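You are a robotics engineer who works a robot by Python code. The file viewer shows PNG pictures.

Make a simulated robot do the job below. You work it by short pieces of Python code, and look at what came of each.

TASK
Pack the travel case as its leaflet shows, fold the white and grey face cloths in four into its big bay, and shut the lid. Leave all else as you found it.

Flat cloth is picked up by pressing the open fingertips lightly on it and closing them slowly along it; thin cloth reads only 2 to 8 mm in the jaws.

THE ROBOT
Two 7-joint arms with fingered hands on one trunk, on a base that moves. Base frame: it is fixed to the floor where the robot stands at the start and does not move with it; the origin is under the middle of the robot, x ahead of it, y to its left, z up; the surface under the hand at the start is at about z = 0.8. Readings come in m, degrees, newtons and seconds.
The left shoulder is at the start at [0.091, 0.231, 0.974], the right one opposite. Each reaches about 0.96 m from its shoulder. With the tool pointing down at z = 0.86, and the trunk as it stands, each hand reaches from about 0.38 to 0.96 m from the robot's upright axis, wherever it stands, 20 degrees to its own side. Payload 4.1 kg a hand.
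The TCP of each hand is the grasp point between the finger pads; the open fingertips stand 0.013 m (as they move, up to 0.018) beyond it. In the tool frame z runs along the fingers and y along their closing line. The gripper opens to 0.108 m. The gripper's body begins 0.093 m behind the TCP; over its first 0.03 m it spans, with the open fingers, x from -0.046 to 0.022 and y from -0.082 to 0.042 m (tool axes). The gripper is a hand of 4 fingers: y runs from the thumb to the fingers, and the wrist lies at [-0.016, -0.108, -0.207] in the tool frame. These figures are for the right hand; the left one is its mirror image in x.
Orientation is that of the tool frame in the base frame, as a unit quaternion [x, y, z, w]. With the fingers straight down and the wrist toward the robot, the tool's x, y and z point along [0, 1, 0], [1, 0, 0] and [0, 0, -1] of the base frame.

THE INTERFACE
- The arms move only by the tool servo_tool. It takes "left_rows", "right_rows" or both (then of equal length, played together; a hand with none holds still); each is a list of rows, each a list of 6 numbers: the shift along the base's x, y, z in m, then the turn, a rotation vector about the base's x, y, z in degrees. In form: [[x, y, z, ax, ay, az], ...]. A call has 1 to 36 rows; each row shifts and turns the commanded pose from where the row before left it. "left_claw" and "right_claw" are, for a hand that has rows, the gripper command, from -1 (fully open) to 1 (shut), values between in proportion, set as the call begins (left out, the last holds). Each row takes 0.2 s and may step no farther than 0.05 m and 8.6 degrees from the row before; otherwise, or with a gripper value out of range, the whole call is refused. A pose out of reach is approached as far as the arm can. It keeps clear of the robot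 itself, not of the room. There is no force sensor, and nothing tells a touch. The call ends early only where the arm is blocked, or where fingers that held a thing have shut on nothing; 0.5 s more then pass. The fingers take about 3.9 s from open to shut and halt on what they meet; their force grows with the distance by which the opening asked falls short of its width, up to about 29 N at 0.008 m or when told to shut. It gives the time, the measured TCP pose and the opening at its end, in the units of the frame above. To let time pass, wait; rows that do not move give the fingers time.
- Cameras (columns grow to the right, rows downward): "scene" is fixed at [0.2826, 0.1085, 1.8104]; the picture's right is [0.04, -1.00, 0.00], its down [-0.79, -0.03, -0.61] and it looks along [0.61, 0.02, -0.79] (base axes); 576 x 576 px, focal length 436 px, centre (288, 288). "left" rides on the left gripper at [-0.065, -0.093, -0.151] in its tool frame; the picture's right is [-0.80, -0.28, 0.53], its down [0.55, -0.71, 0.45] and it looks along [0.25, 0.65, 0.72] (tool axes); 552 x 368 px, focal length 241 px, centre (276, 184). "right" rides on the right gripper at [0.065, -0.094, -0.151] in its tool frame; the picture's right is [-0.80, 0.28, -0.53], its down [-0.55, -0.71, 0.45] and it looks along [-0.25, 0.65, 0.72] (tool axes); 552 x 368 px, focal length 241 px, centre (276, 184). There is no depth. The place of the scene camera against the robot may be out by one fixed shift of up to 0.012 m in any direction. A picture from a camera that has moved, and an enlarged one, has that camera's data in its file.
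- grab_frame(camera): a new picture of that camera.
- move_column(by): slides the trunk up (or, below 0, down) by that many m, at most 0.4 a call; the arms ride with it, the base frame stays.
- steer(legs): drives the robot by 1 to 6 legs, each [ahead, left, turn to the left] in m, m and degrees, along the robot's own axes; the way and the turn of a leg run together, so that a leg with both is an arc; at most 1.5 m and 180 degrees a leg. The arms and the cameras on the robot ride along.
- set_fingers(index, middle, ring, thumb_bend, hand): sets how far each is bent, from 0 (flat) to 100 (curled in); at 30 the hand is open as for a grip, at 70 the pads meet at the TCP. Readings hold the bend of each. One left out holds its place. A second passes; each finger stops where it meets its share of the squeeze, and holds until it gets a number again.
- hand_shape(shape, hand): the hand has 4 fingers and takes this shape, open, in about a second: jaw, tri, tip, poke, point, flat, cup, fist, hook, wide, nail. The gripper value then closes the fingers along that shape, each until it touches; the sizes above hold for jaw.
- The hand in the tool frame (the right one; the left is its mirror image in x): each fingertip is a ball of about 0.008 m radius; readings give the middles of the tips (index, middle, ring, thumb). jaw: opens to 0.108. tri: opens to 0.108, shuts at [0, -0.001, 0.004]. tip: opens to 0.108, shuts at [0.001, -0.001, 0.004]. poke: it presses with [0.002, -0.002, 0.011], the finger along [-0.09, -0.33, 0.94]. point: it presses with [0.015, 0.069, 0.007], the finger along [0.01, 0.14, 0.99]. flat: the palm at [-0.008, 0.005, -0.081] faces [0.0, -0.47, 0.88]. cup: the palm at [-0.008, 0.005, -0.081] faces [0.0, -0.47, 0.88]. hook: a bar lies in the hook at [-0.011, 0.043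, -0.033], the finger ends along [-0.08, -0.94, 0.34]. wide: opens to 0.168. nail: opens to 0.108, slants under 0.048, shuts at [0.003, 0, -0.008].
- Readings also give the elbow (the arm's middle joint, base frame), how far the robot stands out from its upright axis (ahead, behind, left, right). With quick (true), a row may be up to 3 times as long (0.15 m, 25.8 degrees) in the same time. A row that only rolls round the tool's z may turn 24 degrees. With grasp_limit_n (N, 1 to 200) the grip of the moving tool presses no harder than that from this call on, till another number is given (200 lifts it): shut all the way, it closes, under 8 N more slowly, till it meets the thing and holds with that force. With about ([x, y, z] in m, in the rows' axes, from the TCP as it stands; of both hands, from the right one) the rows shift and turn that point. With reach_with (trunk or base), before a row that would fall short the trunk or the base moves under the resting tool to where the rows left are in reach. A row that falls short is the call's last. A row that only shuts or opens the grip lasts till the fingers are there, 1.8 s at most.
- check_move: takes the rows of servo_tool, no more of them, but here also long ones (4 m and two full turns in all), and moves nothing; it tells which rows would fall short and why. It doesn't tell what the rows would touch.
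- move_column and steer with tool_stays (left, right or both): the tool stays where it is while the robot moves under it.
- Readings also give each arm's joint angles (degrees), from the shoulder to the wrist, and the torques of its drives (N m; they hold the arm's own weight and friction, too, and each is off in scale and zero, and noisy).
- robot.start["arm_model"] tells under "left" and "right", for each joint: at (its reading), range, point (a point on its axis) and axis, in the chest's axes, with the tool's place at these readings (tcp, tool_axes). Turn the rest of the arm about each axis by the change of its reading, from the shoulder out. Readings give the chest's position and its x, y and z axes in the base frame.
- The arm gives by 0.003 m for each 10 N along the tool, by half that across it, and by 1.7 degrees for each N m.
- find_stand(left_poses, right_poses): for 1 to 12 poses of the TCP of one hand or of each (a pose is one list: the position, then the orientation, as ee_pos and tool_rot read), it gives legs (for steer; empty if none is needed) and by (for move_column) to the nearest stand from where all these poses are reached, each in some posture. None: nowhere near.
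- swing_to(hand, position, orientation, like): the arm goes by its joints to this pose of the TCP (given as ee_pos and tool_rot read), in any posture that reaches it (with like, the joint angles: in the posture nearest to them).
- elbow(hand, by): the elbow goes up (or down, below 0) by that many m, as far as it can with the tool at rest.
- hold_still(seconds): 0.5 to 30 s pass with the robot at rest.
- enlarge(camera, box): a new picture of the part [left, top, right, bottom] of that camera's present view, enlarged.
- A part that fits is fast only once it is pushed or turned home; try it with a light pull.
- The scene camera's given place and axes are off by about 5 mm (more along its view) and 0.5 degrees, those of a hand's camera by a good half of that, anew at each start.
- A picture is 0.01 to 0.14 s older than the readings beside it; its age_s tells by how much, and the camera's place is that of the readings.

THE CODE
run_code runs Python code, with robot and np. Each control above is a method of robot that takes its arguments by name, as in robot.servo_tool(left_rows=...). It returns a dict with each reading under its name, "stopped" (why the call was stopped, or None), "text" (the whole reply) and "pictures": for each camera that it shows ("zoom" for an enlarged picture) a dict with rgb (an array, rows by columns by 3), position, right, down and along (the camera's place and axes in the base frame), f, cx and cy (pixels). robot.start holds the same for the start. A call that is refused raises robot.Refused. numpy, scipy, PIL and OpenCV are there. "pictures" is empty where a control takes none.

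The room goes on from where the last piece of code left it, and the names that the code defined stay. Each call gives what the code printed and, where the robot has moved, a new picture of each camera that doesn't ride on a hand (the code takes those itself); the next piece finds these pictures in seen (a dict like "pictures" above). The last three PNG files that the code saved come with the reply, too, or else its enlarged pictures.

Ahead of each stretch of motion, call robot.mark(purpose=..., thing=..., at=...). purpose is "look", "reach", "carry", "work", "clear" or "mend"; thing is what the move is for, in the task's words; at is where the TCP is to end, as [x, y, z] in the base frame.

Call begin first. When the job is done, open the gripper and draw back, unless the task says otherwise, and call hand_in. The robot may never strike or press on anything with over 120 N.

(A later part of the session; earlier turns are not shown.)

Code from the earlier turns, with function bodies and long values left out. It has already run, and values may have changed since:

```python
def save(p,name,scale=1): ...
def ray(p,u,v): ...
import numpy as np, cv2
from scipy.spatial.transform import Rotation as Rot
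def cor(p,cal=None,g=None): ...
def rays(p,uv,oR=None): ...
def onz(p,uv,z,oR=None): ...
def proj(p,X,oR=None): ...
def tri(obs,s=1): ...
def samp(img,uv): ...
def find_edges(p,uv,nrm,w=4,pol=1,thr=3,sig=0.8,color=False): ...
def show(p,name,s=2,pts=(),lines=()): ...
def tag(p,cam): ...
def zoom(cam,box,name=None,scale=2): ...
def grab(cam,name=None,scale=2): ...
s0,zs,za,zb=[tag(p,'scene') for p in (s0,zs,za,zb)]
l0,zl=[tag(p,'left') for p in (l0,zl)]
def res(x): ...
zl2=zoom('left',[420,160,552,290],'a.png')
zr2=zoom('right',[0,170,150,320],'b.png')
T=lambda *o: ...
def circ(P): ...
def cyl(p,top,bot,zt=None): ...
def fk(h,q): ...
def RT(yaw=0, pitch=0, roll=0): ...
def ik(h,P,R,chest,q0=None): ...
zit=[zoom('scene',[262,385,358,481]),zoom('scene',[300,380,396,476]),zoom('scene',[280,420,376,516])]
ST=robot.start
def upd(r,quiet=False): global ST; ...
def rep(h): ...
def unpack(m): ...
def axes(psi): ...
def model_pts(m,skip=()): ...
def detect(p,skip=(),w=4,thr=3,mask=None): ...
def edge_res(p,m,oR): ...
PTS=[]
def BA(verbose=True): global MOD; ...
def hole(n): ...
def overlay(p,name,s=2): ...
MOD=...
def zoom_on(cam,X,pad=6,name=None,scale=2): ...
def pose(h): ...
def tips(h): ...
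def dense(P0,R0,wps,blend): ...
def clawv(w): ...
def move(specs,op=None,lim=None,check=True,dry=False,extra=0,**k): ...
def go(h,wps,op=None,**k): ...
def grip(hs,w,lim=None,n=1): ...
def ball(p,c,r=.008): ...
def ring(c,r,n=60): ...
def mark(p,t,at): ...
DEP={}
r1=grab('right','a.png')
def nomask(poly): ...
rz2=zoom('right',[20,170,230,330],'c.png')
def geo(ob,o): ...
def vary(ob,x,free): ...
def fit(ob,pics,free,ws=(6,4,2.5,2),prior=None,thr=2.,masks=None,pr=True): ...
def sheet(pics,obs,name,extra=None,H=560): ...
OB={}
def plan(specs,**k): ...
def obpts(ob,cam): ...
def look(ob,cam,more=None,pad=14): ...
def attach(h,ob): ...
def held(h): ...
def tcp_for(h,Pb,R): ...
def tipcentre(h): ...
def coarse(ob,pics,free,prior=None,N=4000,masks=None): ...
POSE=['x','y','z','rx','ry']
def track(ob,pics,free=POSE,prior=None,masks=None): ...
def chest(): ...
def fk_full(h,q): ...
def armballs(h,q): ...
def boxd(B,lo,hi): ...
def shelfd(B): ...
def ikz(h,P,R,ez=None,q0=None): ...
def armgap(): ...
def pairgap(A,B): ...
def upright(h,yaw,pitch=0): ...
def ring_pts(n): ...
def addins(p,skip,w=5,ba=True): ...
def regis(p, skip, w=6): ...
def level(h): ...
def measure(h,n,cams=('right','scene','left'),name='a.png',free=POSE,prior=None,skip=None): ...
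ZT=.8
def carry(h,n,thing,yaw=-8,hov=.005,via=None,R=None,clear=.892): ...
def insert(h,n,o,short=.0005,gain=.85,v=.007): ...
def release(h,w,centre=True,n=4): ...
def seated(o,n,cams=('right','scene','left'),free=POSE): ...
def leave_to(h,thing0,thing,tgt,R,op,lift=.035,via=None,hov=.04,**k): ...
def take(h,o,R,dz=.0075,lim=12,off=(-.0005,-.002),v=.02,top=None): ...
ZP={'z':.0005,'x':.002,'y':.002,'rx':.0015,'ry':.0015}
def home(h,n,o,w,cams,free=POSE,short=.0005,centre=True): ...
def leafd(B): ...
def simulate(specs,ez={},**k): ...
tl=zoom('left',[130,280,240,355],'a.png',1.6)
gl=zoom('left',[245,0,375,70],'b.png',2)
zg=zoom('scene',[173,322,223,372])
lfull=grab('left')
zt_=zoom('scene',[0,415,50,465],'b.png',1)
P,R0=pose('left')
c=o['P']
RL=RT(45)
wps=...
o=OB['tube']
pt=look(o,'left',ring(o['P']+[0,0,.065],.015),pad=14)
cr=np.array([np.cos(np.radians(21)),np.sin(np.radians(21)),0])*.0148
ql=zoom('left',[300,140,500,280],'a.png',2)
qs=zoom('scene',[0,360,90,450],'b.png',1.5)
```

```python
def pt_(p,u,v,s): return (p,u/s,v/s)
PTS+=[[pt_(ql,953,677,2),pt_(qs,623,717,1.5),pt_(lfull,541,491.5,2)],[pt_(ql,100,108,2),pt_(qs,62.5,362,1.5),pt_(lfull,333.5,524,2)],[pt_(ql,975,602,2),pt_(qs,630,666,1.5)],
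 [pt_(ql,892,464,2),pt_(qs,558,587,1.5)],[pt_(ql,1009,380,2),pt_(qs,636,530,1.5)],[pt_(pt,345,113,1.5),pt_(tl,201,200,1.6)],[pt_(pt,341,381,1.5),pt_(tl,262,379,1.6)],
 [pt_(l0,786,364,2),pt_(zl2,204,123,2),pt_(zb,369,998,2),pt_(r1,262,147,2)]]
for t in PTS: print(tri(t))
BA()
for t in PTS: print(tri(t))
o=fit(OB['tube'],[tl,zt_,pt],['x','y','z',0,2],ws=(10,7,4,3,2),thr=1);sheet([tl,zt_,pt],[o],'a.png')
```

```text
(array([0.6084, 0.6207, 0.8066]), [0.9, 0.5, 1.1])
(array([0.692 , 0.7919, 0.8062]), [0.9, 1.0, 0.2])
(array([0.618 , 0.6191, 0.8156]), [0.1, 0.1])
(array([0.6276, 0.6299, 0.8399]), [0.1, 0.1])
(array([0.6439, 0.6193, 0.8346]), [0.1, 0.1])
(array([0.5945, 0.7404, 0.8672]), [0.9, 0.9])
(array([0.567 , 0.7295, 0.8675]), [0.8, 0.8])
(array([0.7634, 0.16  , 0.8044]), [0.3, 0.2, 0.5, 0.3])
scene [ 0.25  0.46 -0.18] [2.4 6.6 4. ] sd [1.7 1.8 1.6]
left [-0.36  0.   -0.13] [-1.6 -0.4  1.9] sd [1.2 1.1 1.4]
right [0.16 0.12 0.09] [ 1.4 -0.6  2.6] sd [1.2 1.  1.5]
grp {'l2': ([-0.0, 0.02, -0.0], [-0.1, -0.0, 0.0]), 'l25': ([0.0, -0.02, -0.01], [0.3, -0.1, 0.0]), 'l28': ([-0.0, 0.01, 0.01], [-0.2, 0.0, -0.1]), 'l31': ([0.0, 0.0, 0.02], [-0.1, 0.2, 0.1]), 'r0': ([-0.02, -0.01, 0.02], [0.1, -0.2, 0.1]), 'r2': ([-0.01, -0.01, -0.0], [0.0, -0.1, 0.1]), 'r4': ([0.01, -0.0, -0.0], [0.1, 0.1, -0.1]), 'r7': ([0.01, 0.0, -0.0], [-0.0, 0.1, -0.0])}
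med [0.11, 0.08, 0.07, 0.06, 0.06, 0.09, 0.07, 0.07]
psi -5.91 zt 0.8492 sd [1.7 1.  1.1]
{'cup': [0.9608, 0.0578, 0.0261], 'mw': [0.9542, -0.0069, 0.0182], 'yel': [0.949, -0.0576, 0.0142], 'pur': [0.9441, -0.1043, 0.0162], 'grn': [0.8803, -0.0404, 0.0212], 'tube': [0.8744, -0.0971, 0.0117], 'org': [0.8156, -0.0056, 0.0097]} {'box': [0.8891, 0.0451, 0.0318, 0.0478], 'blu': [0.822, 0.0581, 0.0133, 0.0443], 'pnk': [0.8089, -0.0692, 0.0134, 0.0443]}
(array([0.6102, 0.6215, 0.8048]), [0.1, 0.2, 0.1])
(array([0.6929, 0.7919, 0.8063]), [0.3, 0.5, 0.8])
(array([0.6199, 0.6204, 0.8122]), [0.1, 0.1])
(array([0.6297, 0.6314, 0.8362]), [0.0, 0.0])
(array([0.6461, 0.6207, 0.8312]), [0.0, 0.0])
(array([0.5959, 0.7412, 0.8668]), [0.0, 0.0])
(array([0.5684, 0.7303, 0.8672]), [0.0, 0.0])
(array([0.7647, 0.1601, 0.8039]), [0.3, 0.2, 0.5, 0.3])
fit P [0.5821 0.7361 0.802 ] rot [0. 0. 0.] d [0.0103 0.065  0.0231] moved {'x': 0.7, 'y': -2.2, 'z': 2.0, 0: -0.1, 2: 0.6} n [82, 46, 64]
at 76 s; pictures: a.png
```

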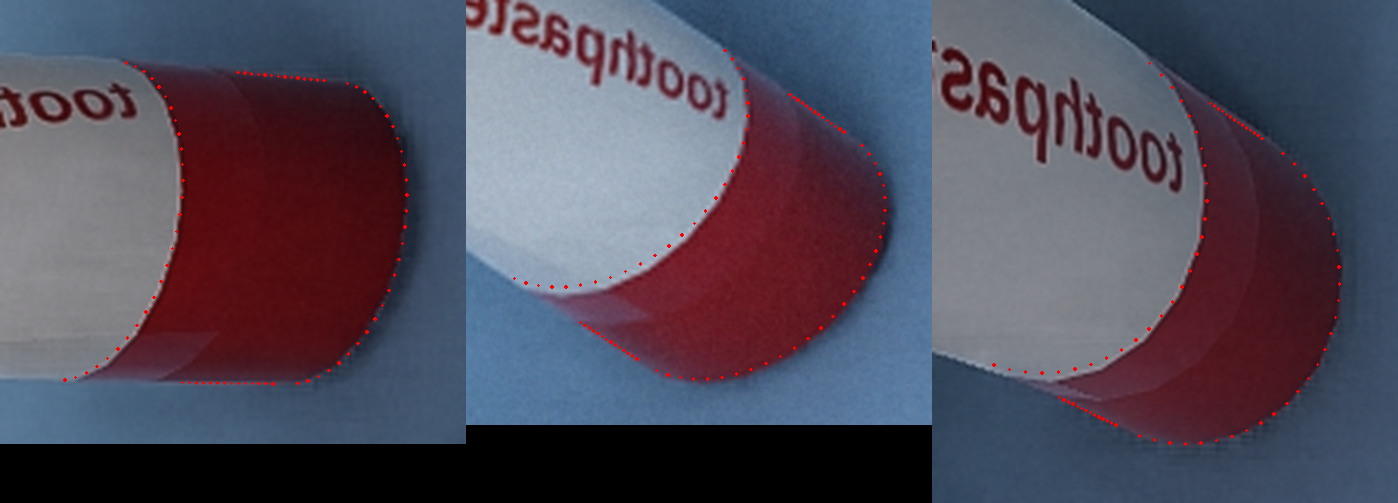

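```python
_geo0=geo
def geo(ob,o):
    if ob['kind']!='tube': return _geo0(ob,o)
    P,R,d=ob['P'],ob['R'],ob['d'];c=R.T@(o-P);r,H,h1,h2,h0,aw=d
    def S(a,h):
        t=np.clip((h-h0)/(H-h0),0,1);return np.stack([(r+(aw-r)*t)*np.cos(a),(r*(1-t)+.001*t)*np.sin(a),h+0*a],-1)
    def vis(a,h):
        X=S(a,h);n=np.cross(S(a+1e-4,h)-X,S(a,h-1e-4)-X);return -(n*(c-X)).sum(-1)
    X=[];Tg=[];A=np.linspace(-np.pi,np.pi,361)
    a0=np.arctan2(c[1],c[0])
    for h in (.0005,h1,h2):
        aa=a0+np.linspace(-1.25,1.25,26) if h<h2 else np.sign(c[1])*np.linspace(.35,np.pi-.35,20)
        X.append(S(aa,h));T_=S(aa+1e-3,h)-S(aa,h);Tg.append(T_/np.linalg.norm(T_,axis=1)[:,None])
    aa=-np.sign(c[1])*np.linspace(.3,np.pi-.3,16);X.append(S(aa,H));Tg.append(np.tile([1.,0,0],(16,1)))
    for h in np.r_[np.linspace(.002,.013,6),np.linspace(.02,.058,14)]:
        v=vis(A,h);up_=np.where((v[:-1]<0)&(v[1:]>=0))[0];dn=np.where((v[:-1]>=0)&(v[1:]<0))[0]
        for I in (up_,dn):
            i=I[0] if len(I) else 0;a=A[i]+(A[1]-A[0])*v[i]/(v[i]-v[i+1]+1e-30)*(len(I)>0);a=np.array([a]);X.append(S(a,h));T_=S(a,h)-S(a,h-1e-4);Tg.append(T_/np.linalg.norm(T_))
    return np.concatenate(X)@R.T+P,np.concatenate(Tg)@R.T
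o=dict(kind='tube',P=o['P'],R=Rot.from_euler('z',21.6,degrees=True).as_matrix(),d=np.array([.0103,.065,.0235,.0575,.016,.0148]))
o=fit(o,[tl,zt_,pt],['x','y','z','rz',0,2,3,4,5],ws=(6,4,3,2),thr=1,prior={5:.0005});sheet([tl,zt_,pt],[o],'a.png');OB['tube']=o
take('left',o,RT(45),dz=.065-.028,lim=10,off=(0,-.001))
ps=[look(o,'left',pad=20),look(o,'scene')];o=track(o,ps,POSE+['rz'],prior={'z':.0005,'rz':.006});sheet(ps,[o],'b.png');attach('left',o)
```

```text
fit P [0.5822 0.7357 0.802 ] rot [ 0.   0.  21.2] d [0.0105 0.065  0.0233 0.0578 0.0202 0.0147] moved {'x': 0.1, 'y': -0.4, 'z': -0.0, 'rz': -0.3, 0: 0.2, 2: -0.2, 3: 0.3, 4: 4.2, 5: -0.1} n [95, 60, 109]
left t 77.2 [0.5831 0.7369 0.8329] rv [-0.1 -0.1 45. ] w 0.0408 tri bend [54.0, 55.0, 95.0, 55.0] q [51.7, 112.8, -93.3, 107.0, 47.3, -31.1, 89.6] el [0.209, 0.603, 1.221]
   err mm [ 0.2  0.5 -0.7]
left t 79.3 [0.5831 0.7366 0.8335] rv [-0.1 -0.1 45. ] w 0.0153 tri bend [65.0, 67.0, 98.0, 62.0] q [51.8, 112.8, -93.3, 107.0, 47.3, -31.1, 89.6] el [0.208, 0.603, 1.222]
   tips [[-0.0089, 0.0135, 0.0054], [0.0092, 0.0121, 0.0045], [0.0266, -0.0073, -0.0632], [0.001, -0.0181, 0.0028]]
fit P [0.5804 0.7348 0.8026] rot [ 0.5  2.6 18.6] d [0.0105 0.065  0.0233 0.0578 0.0202 0.0147] moved {'x': -0.1, 'y': -0.1, 'z': 0.3, 'rx': -0.2, 'ry': 0.3, 'rz': -0.4} n [86, 57]
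at 79 s; pictures: scene, a.png, b.png
```

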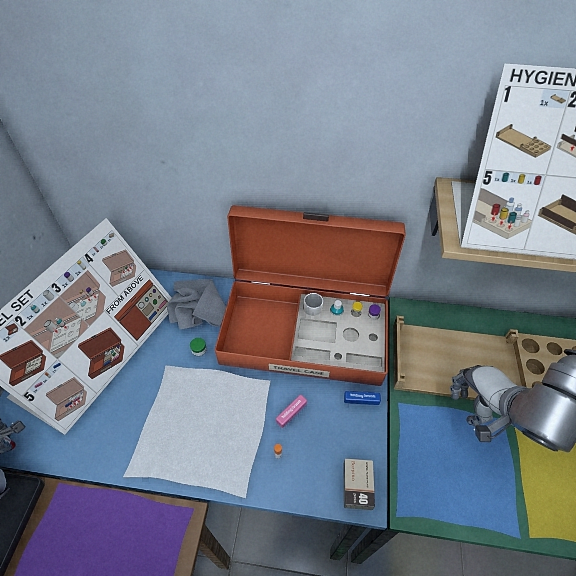

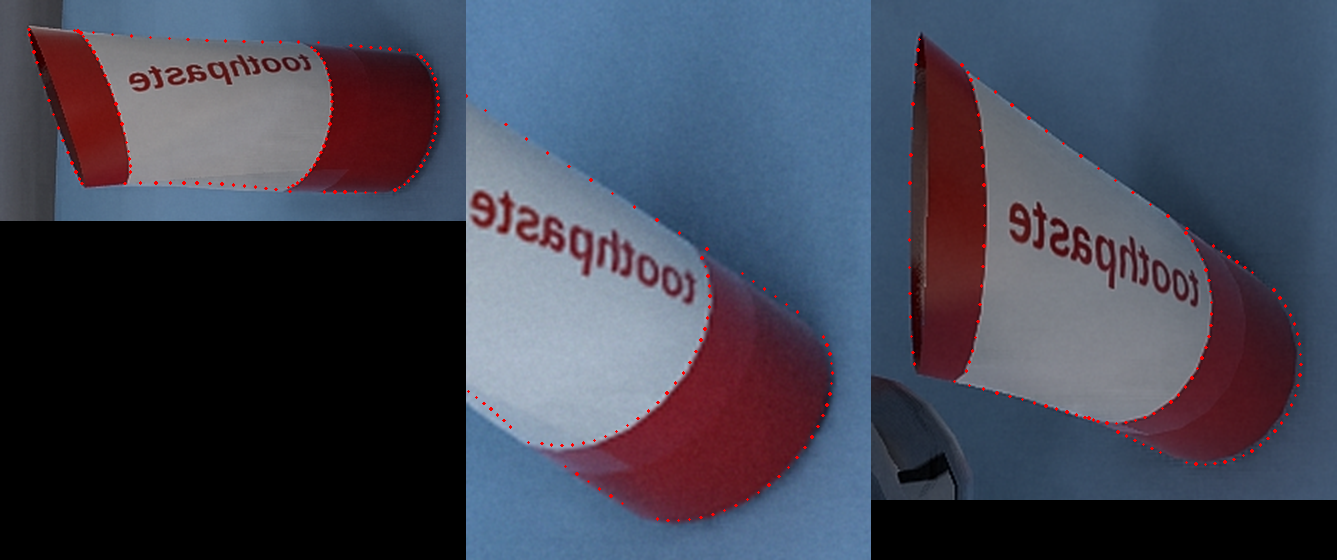

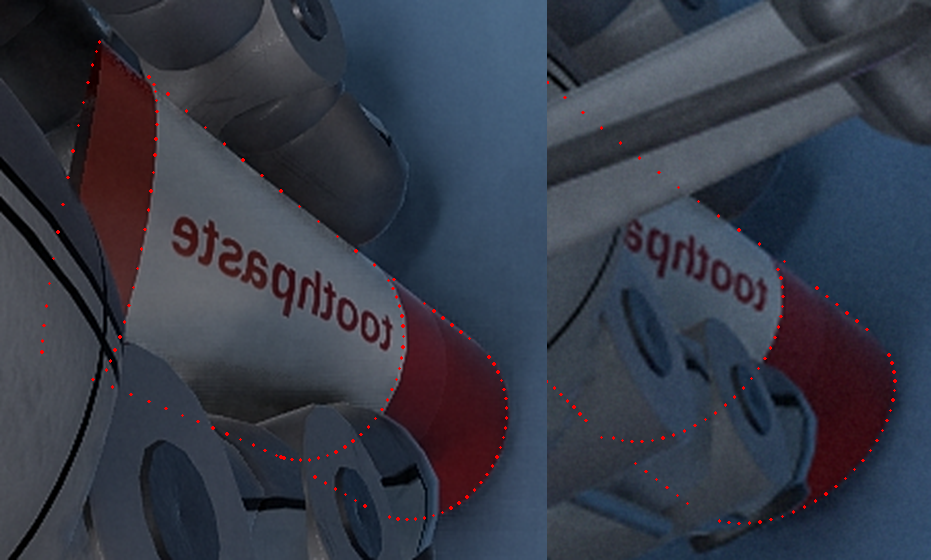

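```python
R=upright('left',-40);H_=hole('tube');P,R0=pose('left')
wps=[(P+[-.005,0,.045],R0),(np.array([.55,.69,.895]),RT(27)),(np.array([.56,.58,.91]),RT(0)),(np.array([.66,.34,.93]),RT(-15)),(tcp_for('left',[.79,0,.892],R),R),(tcp_for('left',np.r_[H_[:2],.88],R),R),(tcp_for('left',H_+[0,0,.005],R),R)]
simulate({'left':wps},ez={'left':1.12},blend=.03)
mark('carry','toothpaste tube',tcp_for('left',H_-[0,0,DEP['tube']],R))
go('left',wps,blend=.03);print('shelf',shelfd(armballs('left',ST['left_joint angles'])),armgap())
SK=('cup','mw','yel','pur','tube')
p=zoom_on('left',model_pts(MOD,SK)[0]);addins(p,SK)
regis(zoom_on('right',model_pts(MOD,SK)[0]),SK)
o=measure('left','tube',free=POSE+['rz'],prior=dict(ZP,z=.001,rz=.004));grab('left','b.png',1.5)
```

```text
left n 29 ikerr 0.0 shelf 0.107 leaf 0.033 lowest 0.969 q [ 88.  27. -83.  79.  70. -46.  40.]
arms gap 0.143
left t 86.4 [ 0.8767 -0.0986  0.8844] rv [ -2.9  -1.2 -39.9] w 0.0133 tri bend [66.0, 68.0, 100.0, 63.0] q [84.0, 27.1, -76.6, 80.8, 66.0, -51.1, 39.4] el [0.599, 0.275, 1.095]
   err mm [ 0.4 -0.4 -0.8]
shelf 0.11512545242342764 0.1432231597766467
edges 78
scene [ 0.24  0.45 -0.17] [3.3 6.  4.6] sd [1.6 1.8 1.5]
left [-0.36  0.01 -0.12] [-1.  -1.1  2.3] sd [1.1 1.  1.3]
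right [0.16 0.13 0.1 ] [ 2.  -0.6  3.4] sd [1.1 0.9 1.3]
grp {'l25': ([0.01, -0.02, -0.01], [0.3, -0.0, 0.1]), 'l28': ([-0.0, 0.01, 0.02], [-0.0, 0.1, -0.1]), 'l31': ([-0.0, 0.01, 0.02], [-0.2, 0.1, 0.0]), 'l34': ([-0.0, 0.02, -0.02], [-0.3, -0.1, 0.0]), 'r0': ([-0.02, -0.01, 0.02], [0.1, -0.2, 0.1]), 'r2': ([-0.01, -0.01, -0.0], [0.0, -0.2, 0.0]), 'r4': ([0.0, -0.0, -0.0], [0.0, -0.0, -0.1]), 'r7': ([0.01, -0.0, -0.0], [0.1, 0.1, 0.0])}
med [0.11, 0.08, 0.07, 0.06, 0.06, 0.09, 0.07, 0.07, 0.12]
psi -5.91 zt 0.849 sd [1.7 0.7 0.8]
{'cup': [0.9615, 0.057, 0.0261], 'mw': [0.9549, -0.0076, 0.0182], 'yel': [0.9497, -0.0583, 0.0142], 'pur': [0.9448, -0.1051, 0.0162], 'grn': [0.881, -0.0412, 0.0212], 'tube': [0.8751, -0.0978, 0.0117], 'org': [0.8163, -0.0063, 0.0097]} {'box': [0.8898, 0.0443, 0.0318, 0.0478], 'blu': [0.8227, 0.0573, 0.0133, 0.0443], 'pnk': [0.8095, -0.0699, 0.0133, 0.0443]}
regis 236 [-0.01 -0.01 -0.  ] [ 0.1 -0.2 -0. ] 0.11
fit P [ 0.8751 -0.1002  0.8511] rot [ -4.9  -0.5 -70.1] d [0.0105 0.065  0.0233 0.0578 0.0202 0.0147] moved {'x': -0.4, 'y': -0.3, 'z': 0.1, 'rx': -0.4, 'ry': 0.3, 'rz': -1.6} n [111, 52, 91]
offset mm [-0.  -2.3  2.2] tilt deg [2.3 4.1] yaw -70.1
at 86 s; pictures: scene, a.png, b.png
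```

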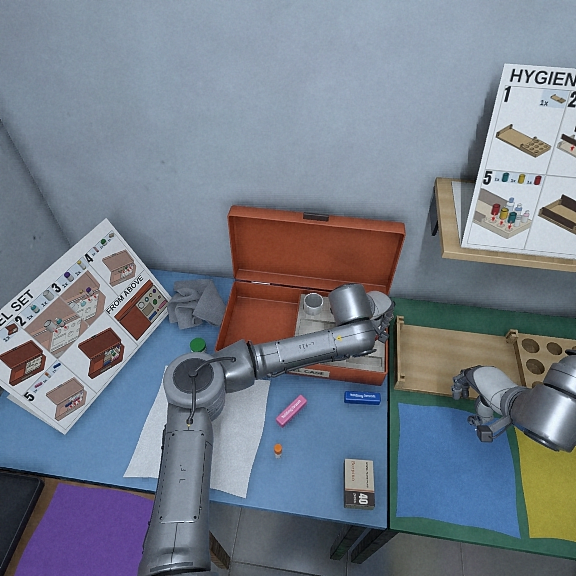

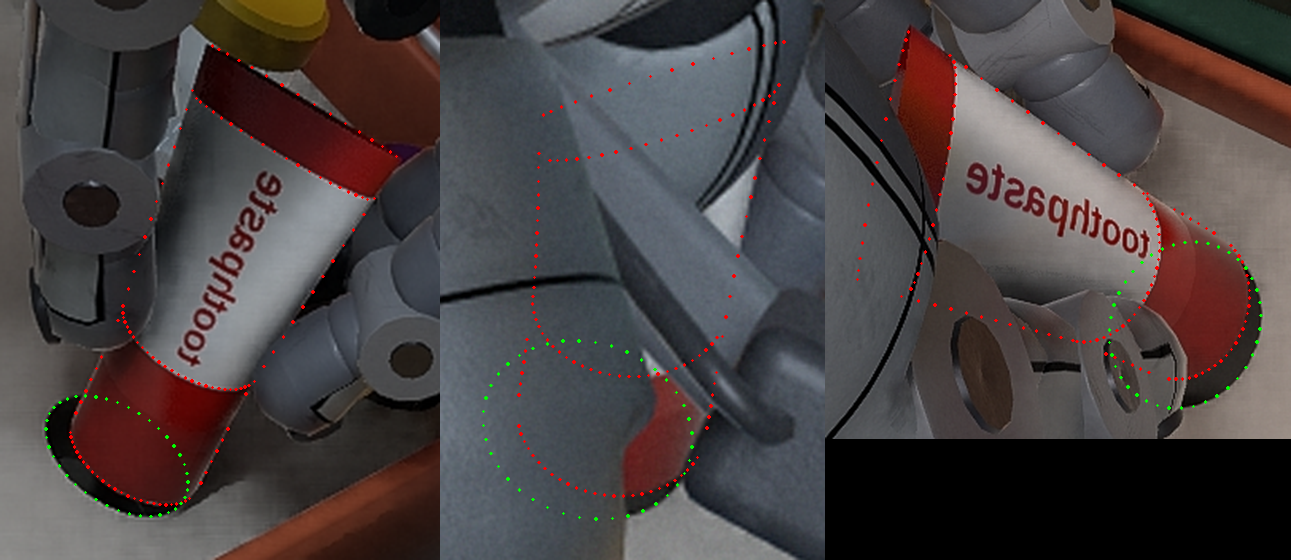

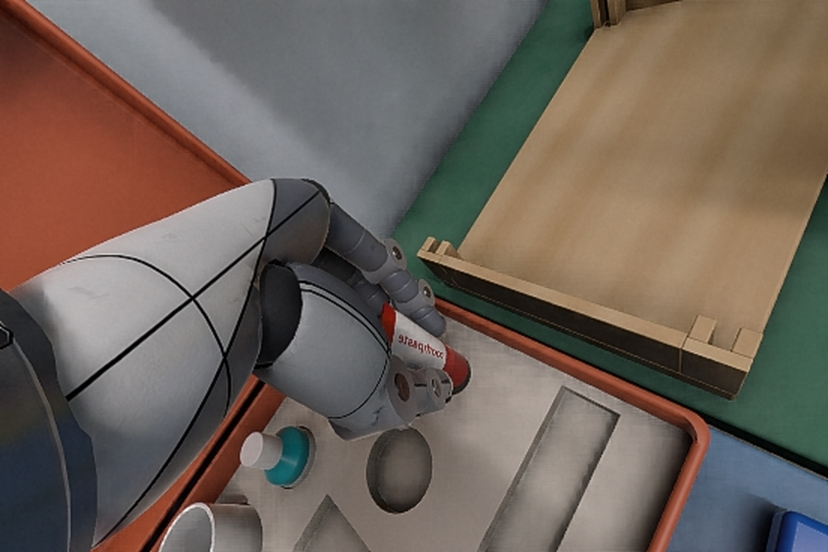

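```python
R=level('left')
go('left',[(tcp_for('left',hole('tube')+[0,0,.002],R),R)],n=3)
regis(zoom_on('left',model_pts(MOD,SK)[0]),SK)
o=measure('left','tube',cams=('right','left'),free=POSE+['rz'],prior=dict(ZP,z=.001,rz=.003))
U,V=axes(MOD[0]);print('tips v rel hole',(tips('left')[:,:2]-hole('tube')[:2])@V,tips('left')[:,2])
```

```text
left t 88.2 [ 0.8748 -0.0994  0.8846] rv [  1.9  -1.9 -39.9] w 0.0136 tri bend [66.0, 68.0, 100.0, 63.0] q [85.3, 26.2, -78.4, 81.5, 62.9, -53.8, 41.0] el [0.6, 0.2669, 1.101]
   err mm [-0.6 -0.8  0.3]
regis 89 [-0.02  0.01 -0.02] [-0.1 -0.1  0.1] 0.12
fit P [ 0.8742 -0.0984  0.8516] rot [  0.2   0.7 -69. ] d [0.0105 0.065  0.0233 0.0578 0.0202 0.0147] moved {'x': -0.1, 'y': 0.1, 'z': 0.1, 'rx': 0.2, 'ry': 0.0, 'rz': -0.0} n [115, 89]
offset mm [-1.  -0.5  2.6] tilt deg [ 0.4 -0.5] yaw -69.0
tips v rel hole [-0.0166 -0.0001  0.0214  0.0094] [0.8806 0.8815 0.9569 0.8815]
at 88 s; pictures: scene, a.png
```

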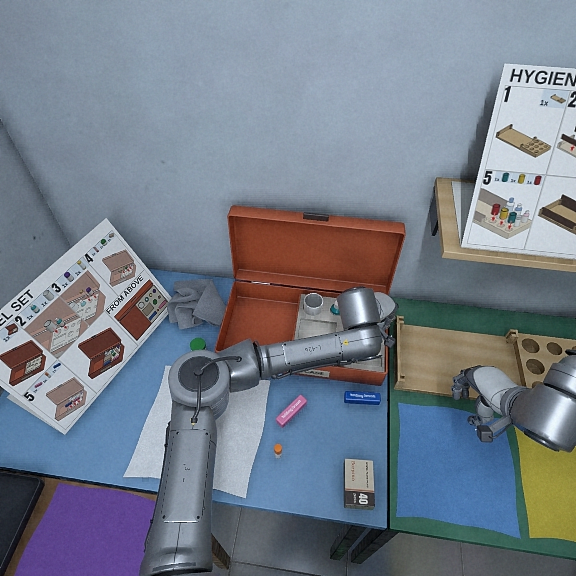

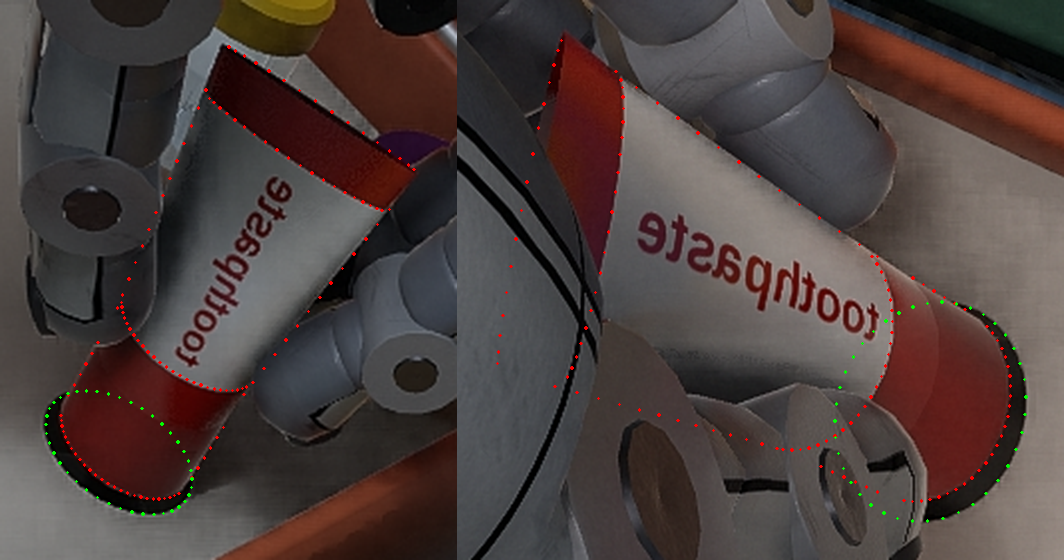

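```python
home('left','tube',o,.026,('right','left'),free=POSE+['rz'])
print('tips v rel hole',(tips('left')[:,:2]-hole('tube')[:2])@V,tips('left')[:,2])
OB['grn']=dict(kind='lathe',P=np.array([.847,.343,.801]),R=np.eye(3),d=np.array([.02,.03,.018,.003]),
  f=lambda d:([(d[0]-.0005,d[1]-.0007,'back'),(d[0],d[2],'front'),(d[0],d[3],'front')],[(d[0],.004,d[1]-.003)]))
save(zg,'b.png',1);print(tri([(zg,300*2,275*2),(gl,855,132)],2))
```

```text
left t 89.7 [ 0.8759 -0.0982  0.8694] rv [  1.9  -1.9 -39.9] w 0.0136 tri bend [66.0, 68.0, 100.0, 63.0] q [84.0, 25.7, -78.8, 80.9, 61.6, -52.9, 41.1] el [0.6, 0.267, 1.091]
   z err mm 0.1
fit P [ 0.8754 -0.0973  0.8358] rot [ -0.5   1.  -69.4] d [0.0105 0.065  0.0233 0.0578 0.0202 0.0147] moved {'x': -0.2, 'y': 0.1, 'z': 0.1, 'rx': 0.1, 'ry': 0.1, 'rz': -0.1} n [89, 73]
depth mm [  0.3   0.5 -13.2] of 0.01319999999999999
left t 91.8 [ 0.875  -0.0975  0.8692] rv [  1.8  -2.  -39.9] w 0.0255 tri bend [60.0, 60.0, 95.0, 61.0] q [83.9, 25.8, -78.8, 81.2, 61.4, -52.8, 41.3] el [0.6, 0.268, 1.091]
   tips [[-0.0096, 0.0202, 0.005], [0.0092, 0.0207, 0.0036], [0.0267, -0.0081, -0.0603], [0.0015, -0.021, 0.0028]]
fit P [ 0.8757 -0.0981  0.8357] rot [ -0.2   0.7 -69.3] d [0.0105 0.065  0.0233 0.0578 0.0202 0.0147] moved {'x': -0.2, 'y': -0.0, 'z': -0.4, 'rx': 0.1, 'ry': 0.6, 'rz': -0.5} n [91, 42, 88]
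offset mm [ 0.6 -0.2 -0. ] tilt [ 0.6 -0.2] yaw -69.3
tips v rel hole [-0.0188 -0.0036  0.0257  0.0134] [0.8642 0.8664 0.9304 0.866 ]
(array([0.8453, 0.3488, 0.8275]), [2.2, 2.2])
at 92 s; pictures: scene, a.png, b.png
```

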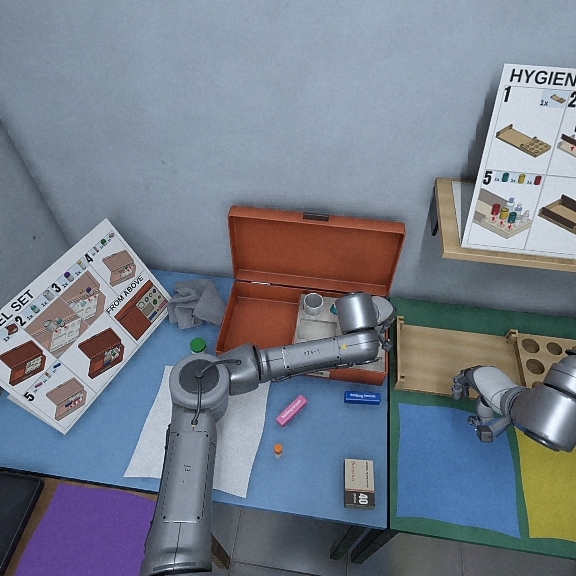

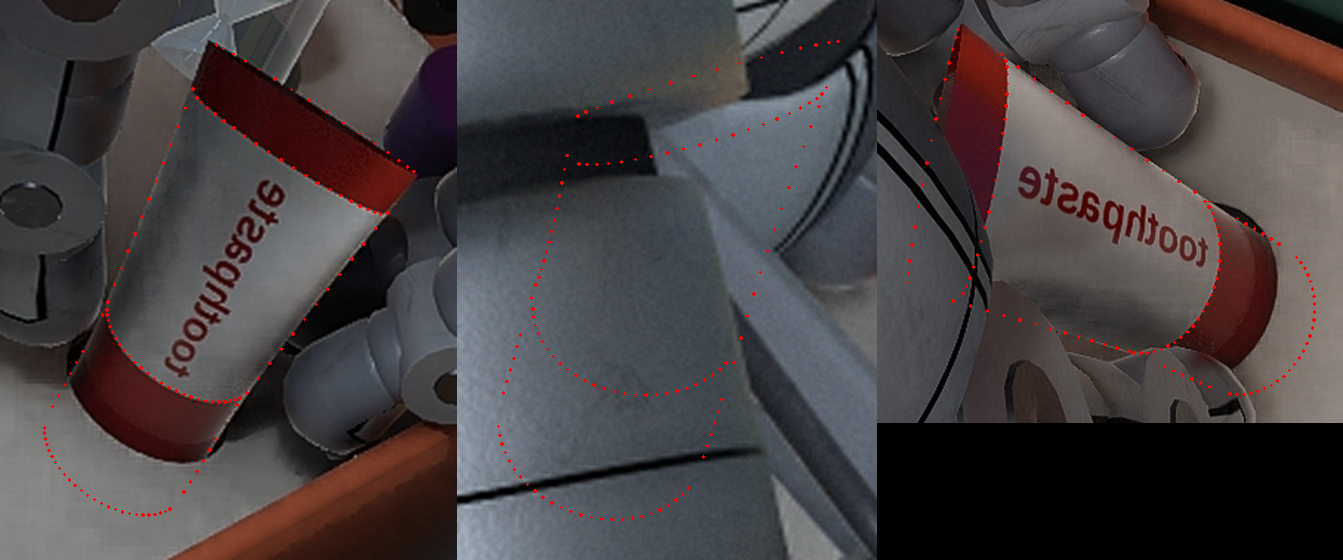

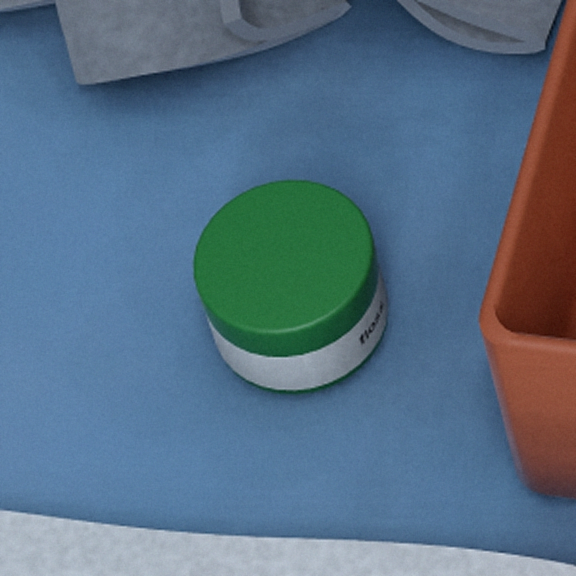

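```python
o=dict(OB['grn']);o['P']=np.array([.845,.349,.801]);o['d']=np.array([.02,.028,.017,.003])
o=coarse(o,[zg,gl],['x','y',1,2]);o=fit(o,[zg,gl],['x','y',0,1,2,3],ws=(4,3,2));OB['grn']=o;sheet([zg,gl],[o],'a.png')
P,R0=pose('left');mark('clear','toothpaste tube',P+[0,0,.055])
upd(robot.servo_tool(left_rows=[[0,.001,.008,0,0,0],[0,0,.010,0,0,0],[0,0,.012,0,0,0],[0,0,.013,0,0,0],[0,0,.014,0,0,0]],left_claw=clawv(.054)));rep('left')
c=o['P'];RL=RT(-6);mark('reach','green floss tin',np.r_[c[:2],.826])
wps=[(np.array([.85,-.02,.935]),RT(-33)),(np.array([.835,.30,.925]),RL),(np.r_[c[:2]+[.001,0],.90],RL),(np.r_[c[:2]+[.002,0],.86],RL)]
simulate({'left':wps},blend=.03)
go('left',wps,blend=.03)
pg=look(o,'left',pad=24);o=fit(o,[zg,gl,pg],['x','y',1,2,3],ws=(7,4,3,2));OB['grn']=o;sheet([pg],[o],'a.png');gl2=zoom('left',[170,90,390,240],'b.png')
```

```text
fit P [0.8472 0.3512 0.801 ] rot [0. 0. 0.] d [0.0198 0.0295 0.0181 0.003 ] moved {'x': -0.1, 'y': -0.0, 0: -0.2, 1: 0.4, 2: -0.3, 3: -0.0} n [102, 105]
left t 93.3 [ 0.8752 -0.0969  0.9263] rv [  1.9  -1.9 -39.9] w 0.0537 tri bend [50.0, 50.0, 95.0, 51.0] q [88.4, 27.6, -76.7, 82.2, 66.6, -56.1, 39.6] el [0.6, 0.27, 1.126]
left n 14 ikerr 0.0 shelf 0.095 leaf 0.124 lowest 0.983 q [ 67.  72. -75. 102.  60. -49.  52.]
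arms gap 0.145
left t 96.8 [0.8487 0.3524 0.8595] rv [-0.2  0.1 -6. ] w 0.0541 tri bend [50.0, 50.0, 95.0, 51.0] q [68.3, 73.3, -76.4, 103.0, 60.3, -49.1, 52.3] el [0.442, 0.545, 1.119]
   err mm [-0.5  1.2 -0.5]
fit P [0.8472 0.3512 0.801 ] rot [0. 0. 0.] d [0.0198 0.0295 0.018  0.0029] moved {'x': 0.0, 'y': -0.0, 1: -0.1, 2: -0.0, 3: -0.0} n [101, 105, 98]
at 97 s; pictures: scene, a.png, b.png
```

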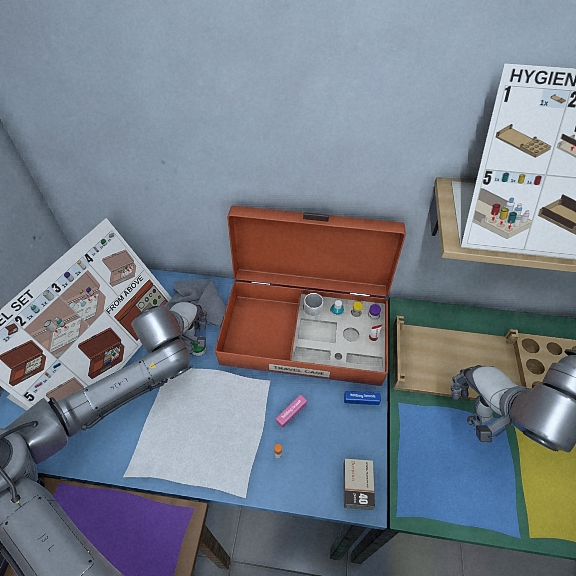

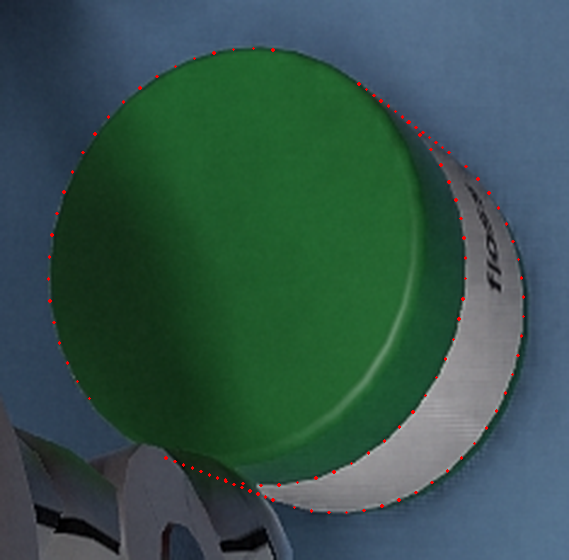

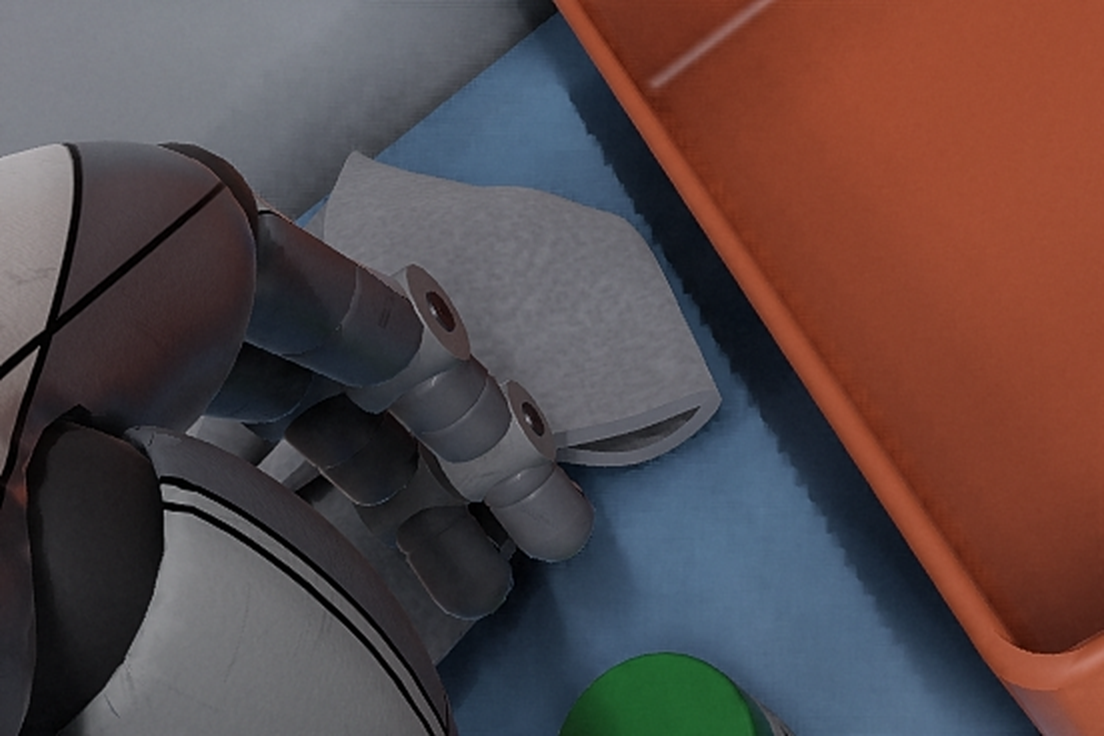

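```python
take('left',o,RT(-6),dz=.0085,off=(0,-.001))
ps=[look(o,'left',pad=20)];o=track(o,ps,prior={'z':.0005});sheet(ps,[o],'b.png');attach('left',o)
if ST['left_grip_width']>.028:
    carry('left','grn','green floss tin',yaw=-10,clear=.888,via=[(tcp_for('left',[.84,.05,.888],RT(-10)),RT(-10))])
    SK=('cup','mw','yel','pur','tube','grn')
    regis(zoom_on('left',model_pts(MOD,SK)[0]),SK)
    o=measure('left','grn',cams=('right','left'),prior=dict(ZP,z=.001))
```

```text
left t 97.8 [0.8492 0.3503 0.8263] rv [ 0.3  0.3 -6. ] w 0.0541 tri bend [50.0, 50.0, 95.0, 51.0] q [65.2, 71.3, -76.9, 101.7, 56.0, -47.6, 54.1] el [0.446, 0.542, 1.099]
   err mm [ 1.  -0.8  0.7]
left t 99.7 [0.849  0.3505 0.8262] rv [ 0.3  0.3 -6. ] w 0.0333 tri bend [58.0, 58.0, 99.0, 58.0] q [65.2, 71.3, -76.9, 101.7, 56.1, -47.6, 54.1] el [0.446, 0.542, 1.099]
   tips [[-0.0102, 0.0243, 0.0041], [0.0095, 0.0234, 0.0039], [0.027, -0.0077, -0.0663], [0.0023, -0.0249, 0.0026]]
fit P [0.8497 0.3502 0.8007] rot [-0.4  0.3 -0. ] d [0.0198 0.0295 0.018  0.0029] moved {'x': 0.3, 'y': -0.2, 'z': -0.2, 'rx': -0.3, 'ry': -1.0} n [76]
left t 104.0 [ 0.8804 -0.0414  0.8785] rv [  0.4  -0.2 -10. ] w 0.0326 tri bend [58.0, 58.0, 100.0, 58.0] q [83.8, 29.1, -79.7, 86.5, 52.0, -68.4, 73.3] el [0.597, 0.289, 1.096]
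   err mm [ 0.2 -0.4 -1. ]
shelf 0.146 armgap 0.142
regis 149 [ 0.03  0.02 -0.17] [-0.4  0.9 -0. ] 0.14
fit P [ 0.881  -0.0411  0.8525] rot [-0.7  0.4 -4. ] d [0.0198 0.0295 0.018  0.0029] moved {'x': 0.3, 'y': -0.1, 'z': 0.2, 'rx': -0.5, 'ry': -1.0} n [75, 80]
offset mm [0.  0.1 3.6] tilt deg [0.5 0.7] yaw -4.0
at 104 s; pictures: scene, b.png, a.png
```

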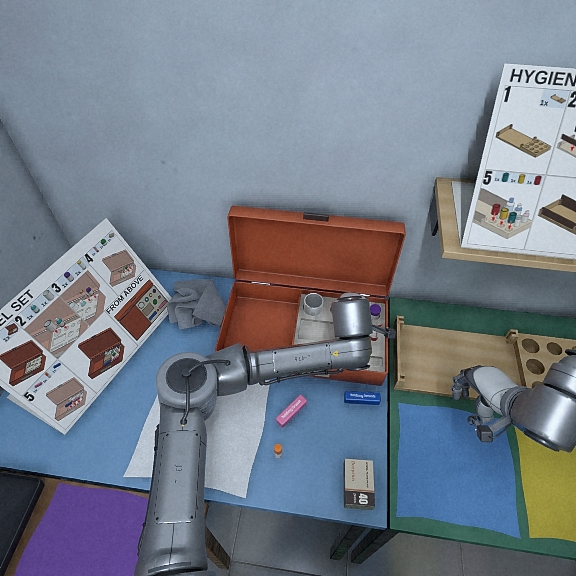

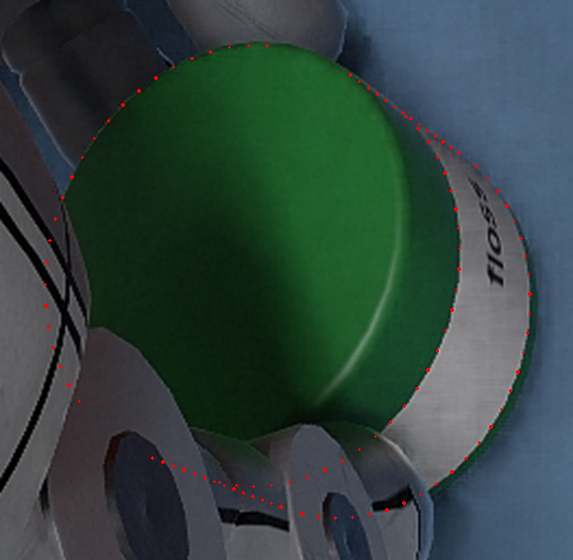

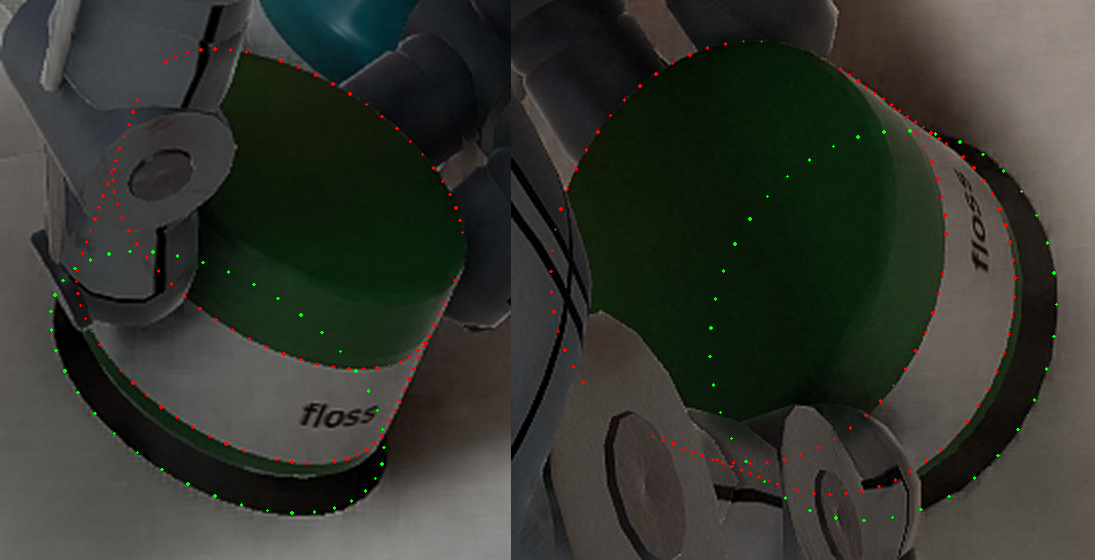

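```python
home('left','grn',o,.047,('right','left'))
def Rz(a): return Rot.from_euler('z',a,degrees=True).as_matrix()
OB['box']=dict(kind='box',P=np.array([.5275,-.0435,ZT]),R=Rz(-1.5),d=np.array([.046,.030,.032]),b=.0015)
OB['blu']=dict(kind='box',P=np.array([.7225,-.0645,ZT]),R=Rz(90),d=np.array([.043,.012,.023]),b=.003)
OB['pnk']=dict(kind='box',P=np.array([.682,.108,ZT]),R=Rz(-43),d=np.array([.043,.012,.023]),b=.003)
BF=['x','y','z','rz',0,1,2]
zbx=zoom('scene',[322,445,398,521]);ps=[zbx,rz2,r1]
o=coarse(OB['box'],ps[:2],BF,prior={'z':.001,0:.001,1:.001,2:.002});o=fit(o,ps[:2],BF,ws=(4,3,2),prior={'z':.001});OB['box']=o;sheet(ps,[o],'a.png')
ps=[zit[1],zr2,r1];o=coarse(OB['blu'],ps[:2],BF,prior={'z':.001,0:.001,1:.001,2:.002});o=fit(o,ps[:2],BF,ws=(4,3,2),prior={'z':.001});OB['blu']=o;sheet(ps[:2],[o],'b.png')
ps=[zit[0],zl2,r1];o=coarse(OB['pnk'],ps,BF,prior={'z':.001,0:.001,1:.001,2:.002});o=fit(o,ps,BF,ws=(4,3,2),prior={'z':.001});OB['pnk']=o;sheet(ps,[o],'c.png')
```

```text
left t 105.3 [ 0.8806 -0.0417  0.8674] rv [  0.4  -0.2 -10. ] w 0.0326 tri bend [58.0, 58.0, 100.0, 58.0] q [82.9, 28.7, -80.0, 86.1, 51.0, -67.8, 73.5] el [0.597, 0.288, 1.089]
   z err mm 0.7
fit P [ 0.8818 -0.0418  0.8413] rot [-0.8  0.  -4. ] d [0.0198 0.0295 0.018  0.0029] moved {'x': -0.4, 'y': -0.3, 'z': 0.4, 'rx': -0.5, 'ry': 0.1} n [69, 66]
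depth mm [ 0.8 -0.6 -7.7] of 0.008700000000000041
left t 107.0 [ 0.8807 -0.0416  0.8678] rv [  0.4  -0.2 -10. ] w 0.0469 tri bend [53.0, 52.0, 95.0, 53.0] q [82.9, 28.7, -80.0, 86.1, 51.0, -67.8, 73.5] el [0.597, 0.2879, 1.09]
   tips [[-0.0096, 0.0309, 0.0036], [0.0103, 0.0323, 0.0049], [0.0273, -0.0079, -0.0598], [0.0031, -0.032, 0.0033]]
fit P [ 0.8816 -0.0413  0.8402] rot [ 0.1 -0.  -4. ] d [0.0198 0.0295 0.018  0.0029] moved {'x': -0.3, 'y': -0.0, 'z': 0.2, 'rx': 0.2, 'ry': 0.3} n [73, 50, 79]
offset mm [ 0.6 -0.1 -0.1] tilt [-0.  -0.1] yaw -4.0
fit P [ 0.5291 -0.0437  0.7997] rot [ 0.  0. -2.] d [0.0462 0.0303 0.0313] moved {'x': 0.0, 'y': 0.0, 'z': -0.0, 'rz': -0.1, 0: 0.0, 1: -0.1, 2: 0.0} n [109, 41]
fit P [ 0.726  -0.0651  0.7989] rot [ 0.   0.  88.9] d [0.0429 0.0116 0.0229] moved {'x': 0.6, 'y': -0.0, 'z': -1.4, 'rz': 0.1, 0: 0.3, 1: -0.0, 2: 0.9} n [106, 77]
fit P [0.686  0.1041 0.7999] rot [  0.    0.  -42.5] d [0.0428 0.0118 0.0227] moved {'x': 0.4, 'y': -0.1, 'z': -0.6, 'rz': -0.0, 0: 0.2, 1: 0.1, 2: -0.6} n [111, 112, 110]
at 107 s; pictures: scene, a.png, b.png, c.png
```

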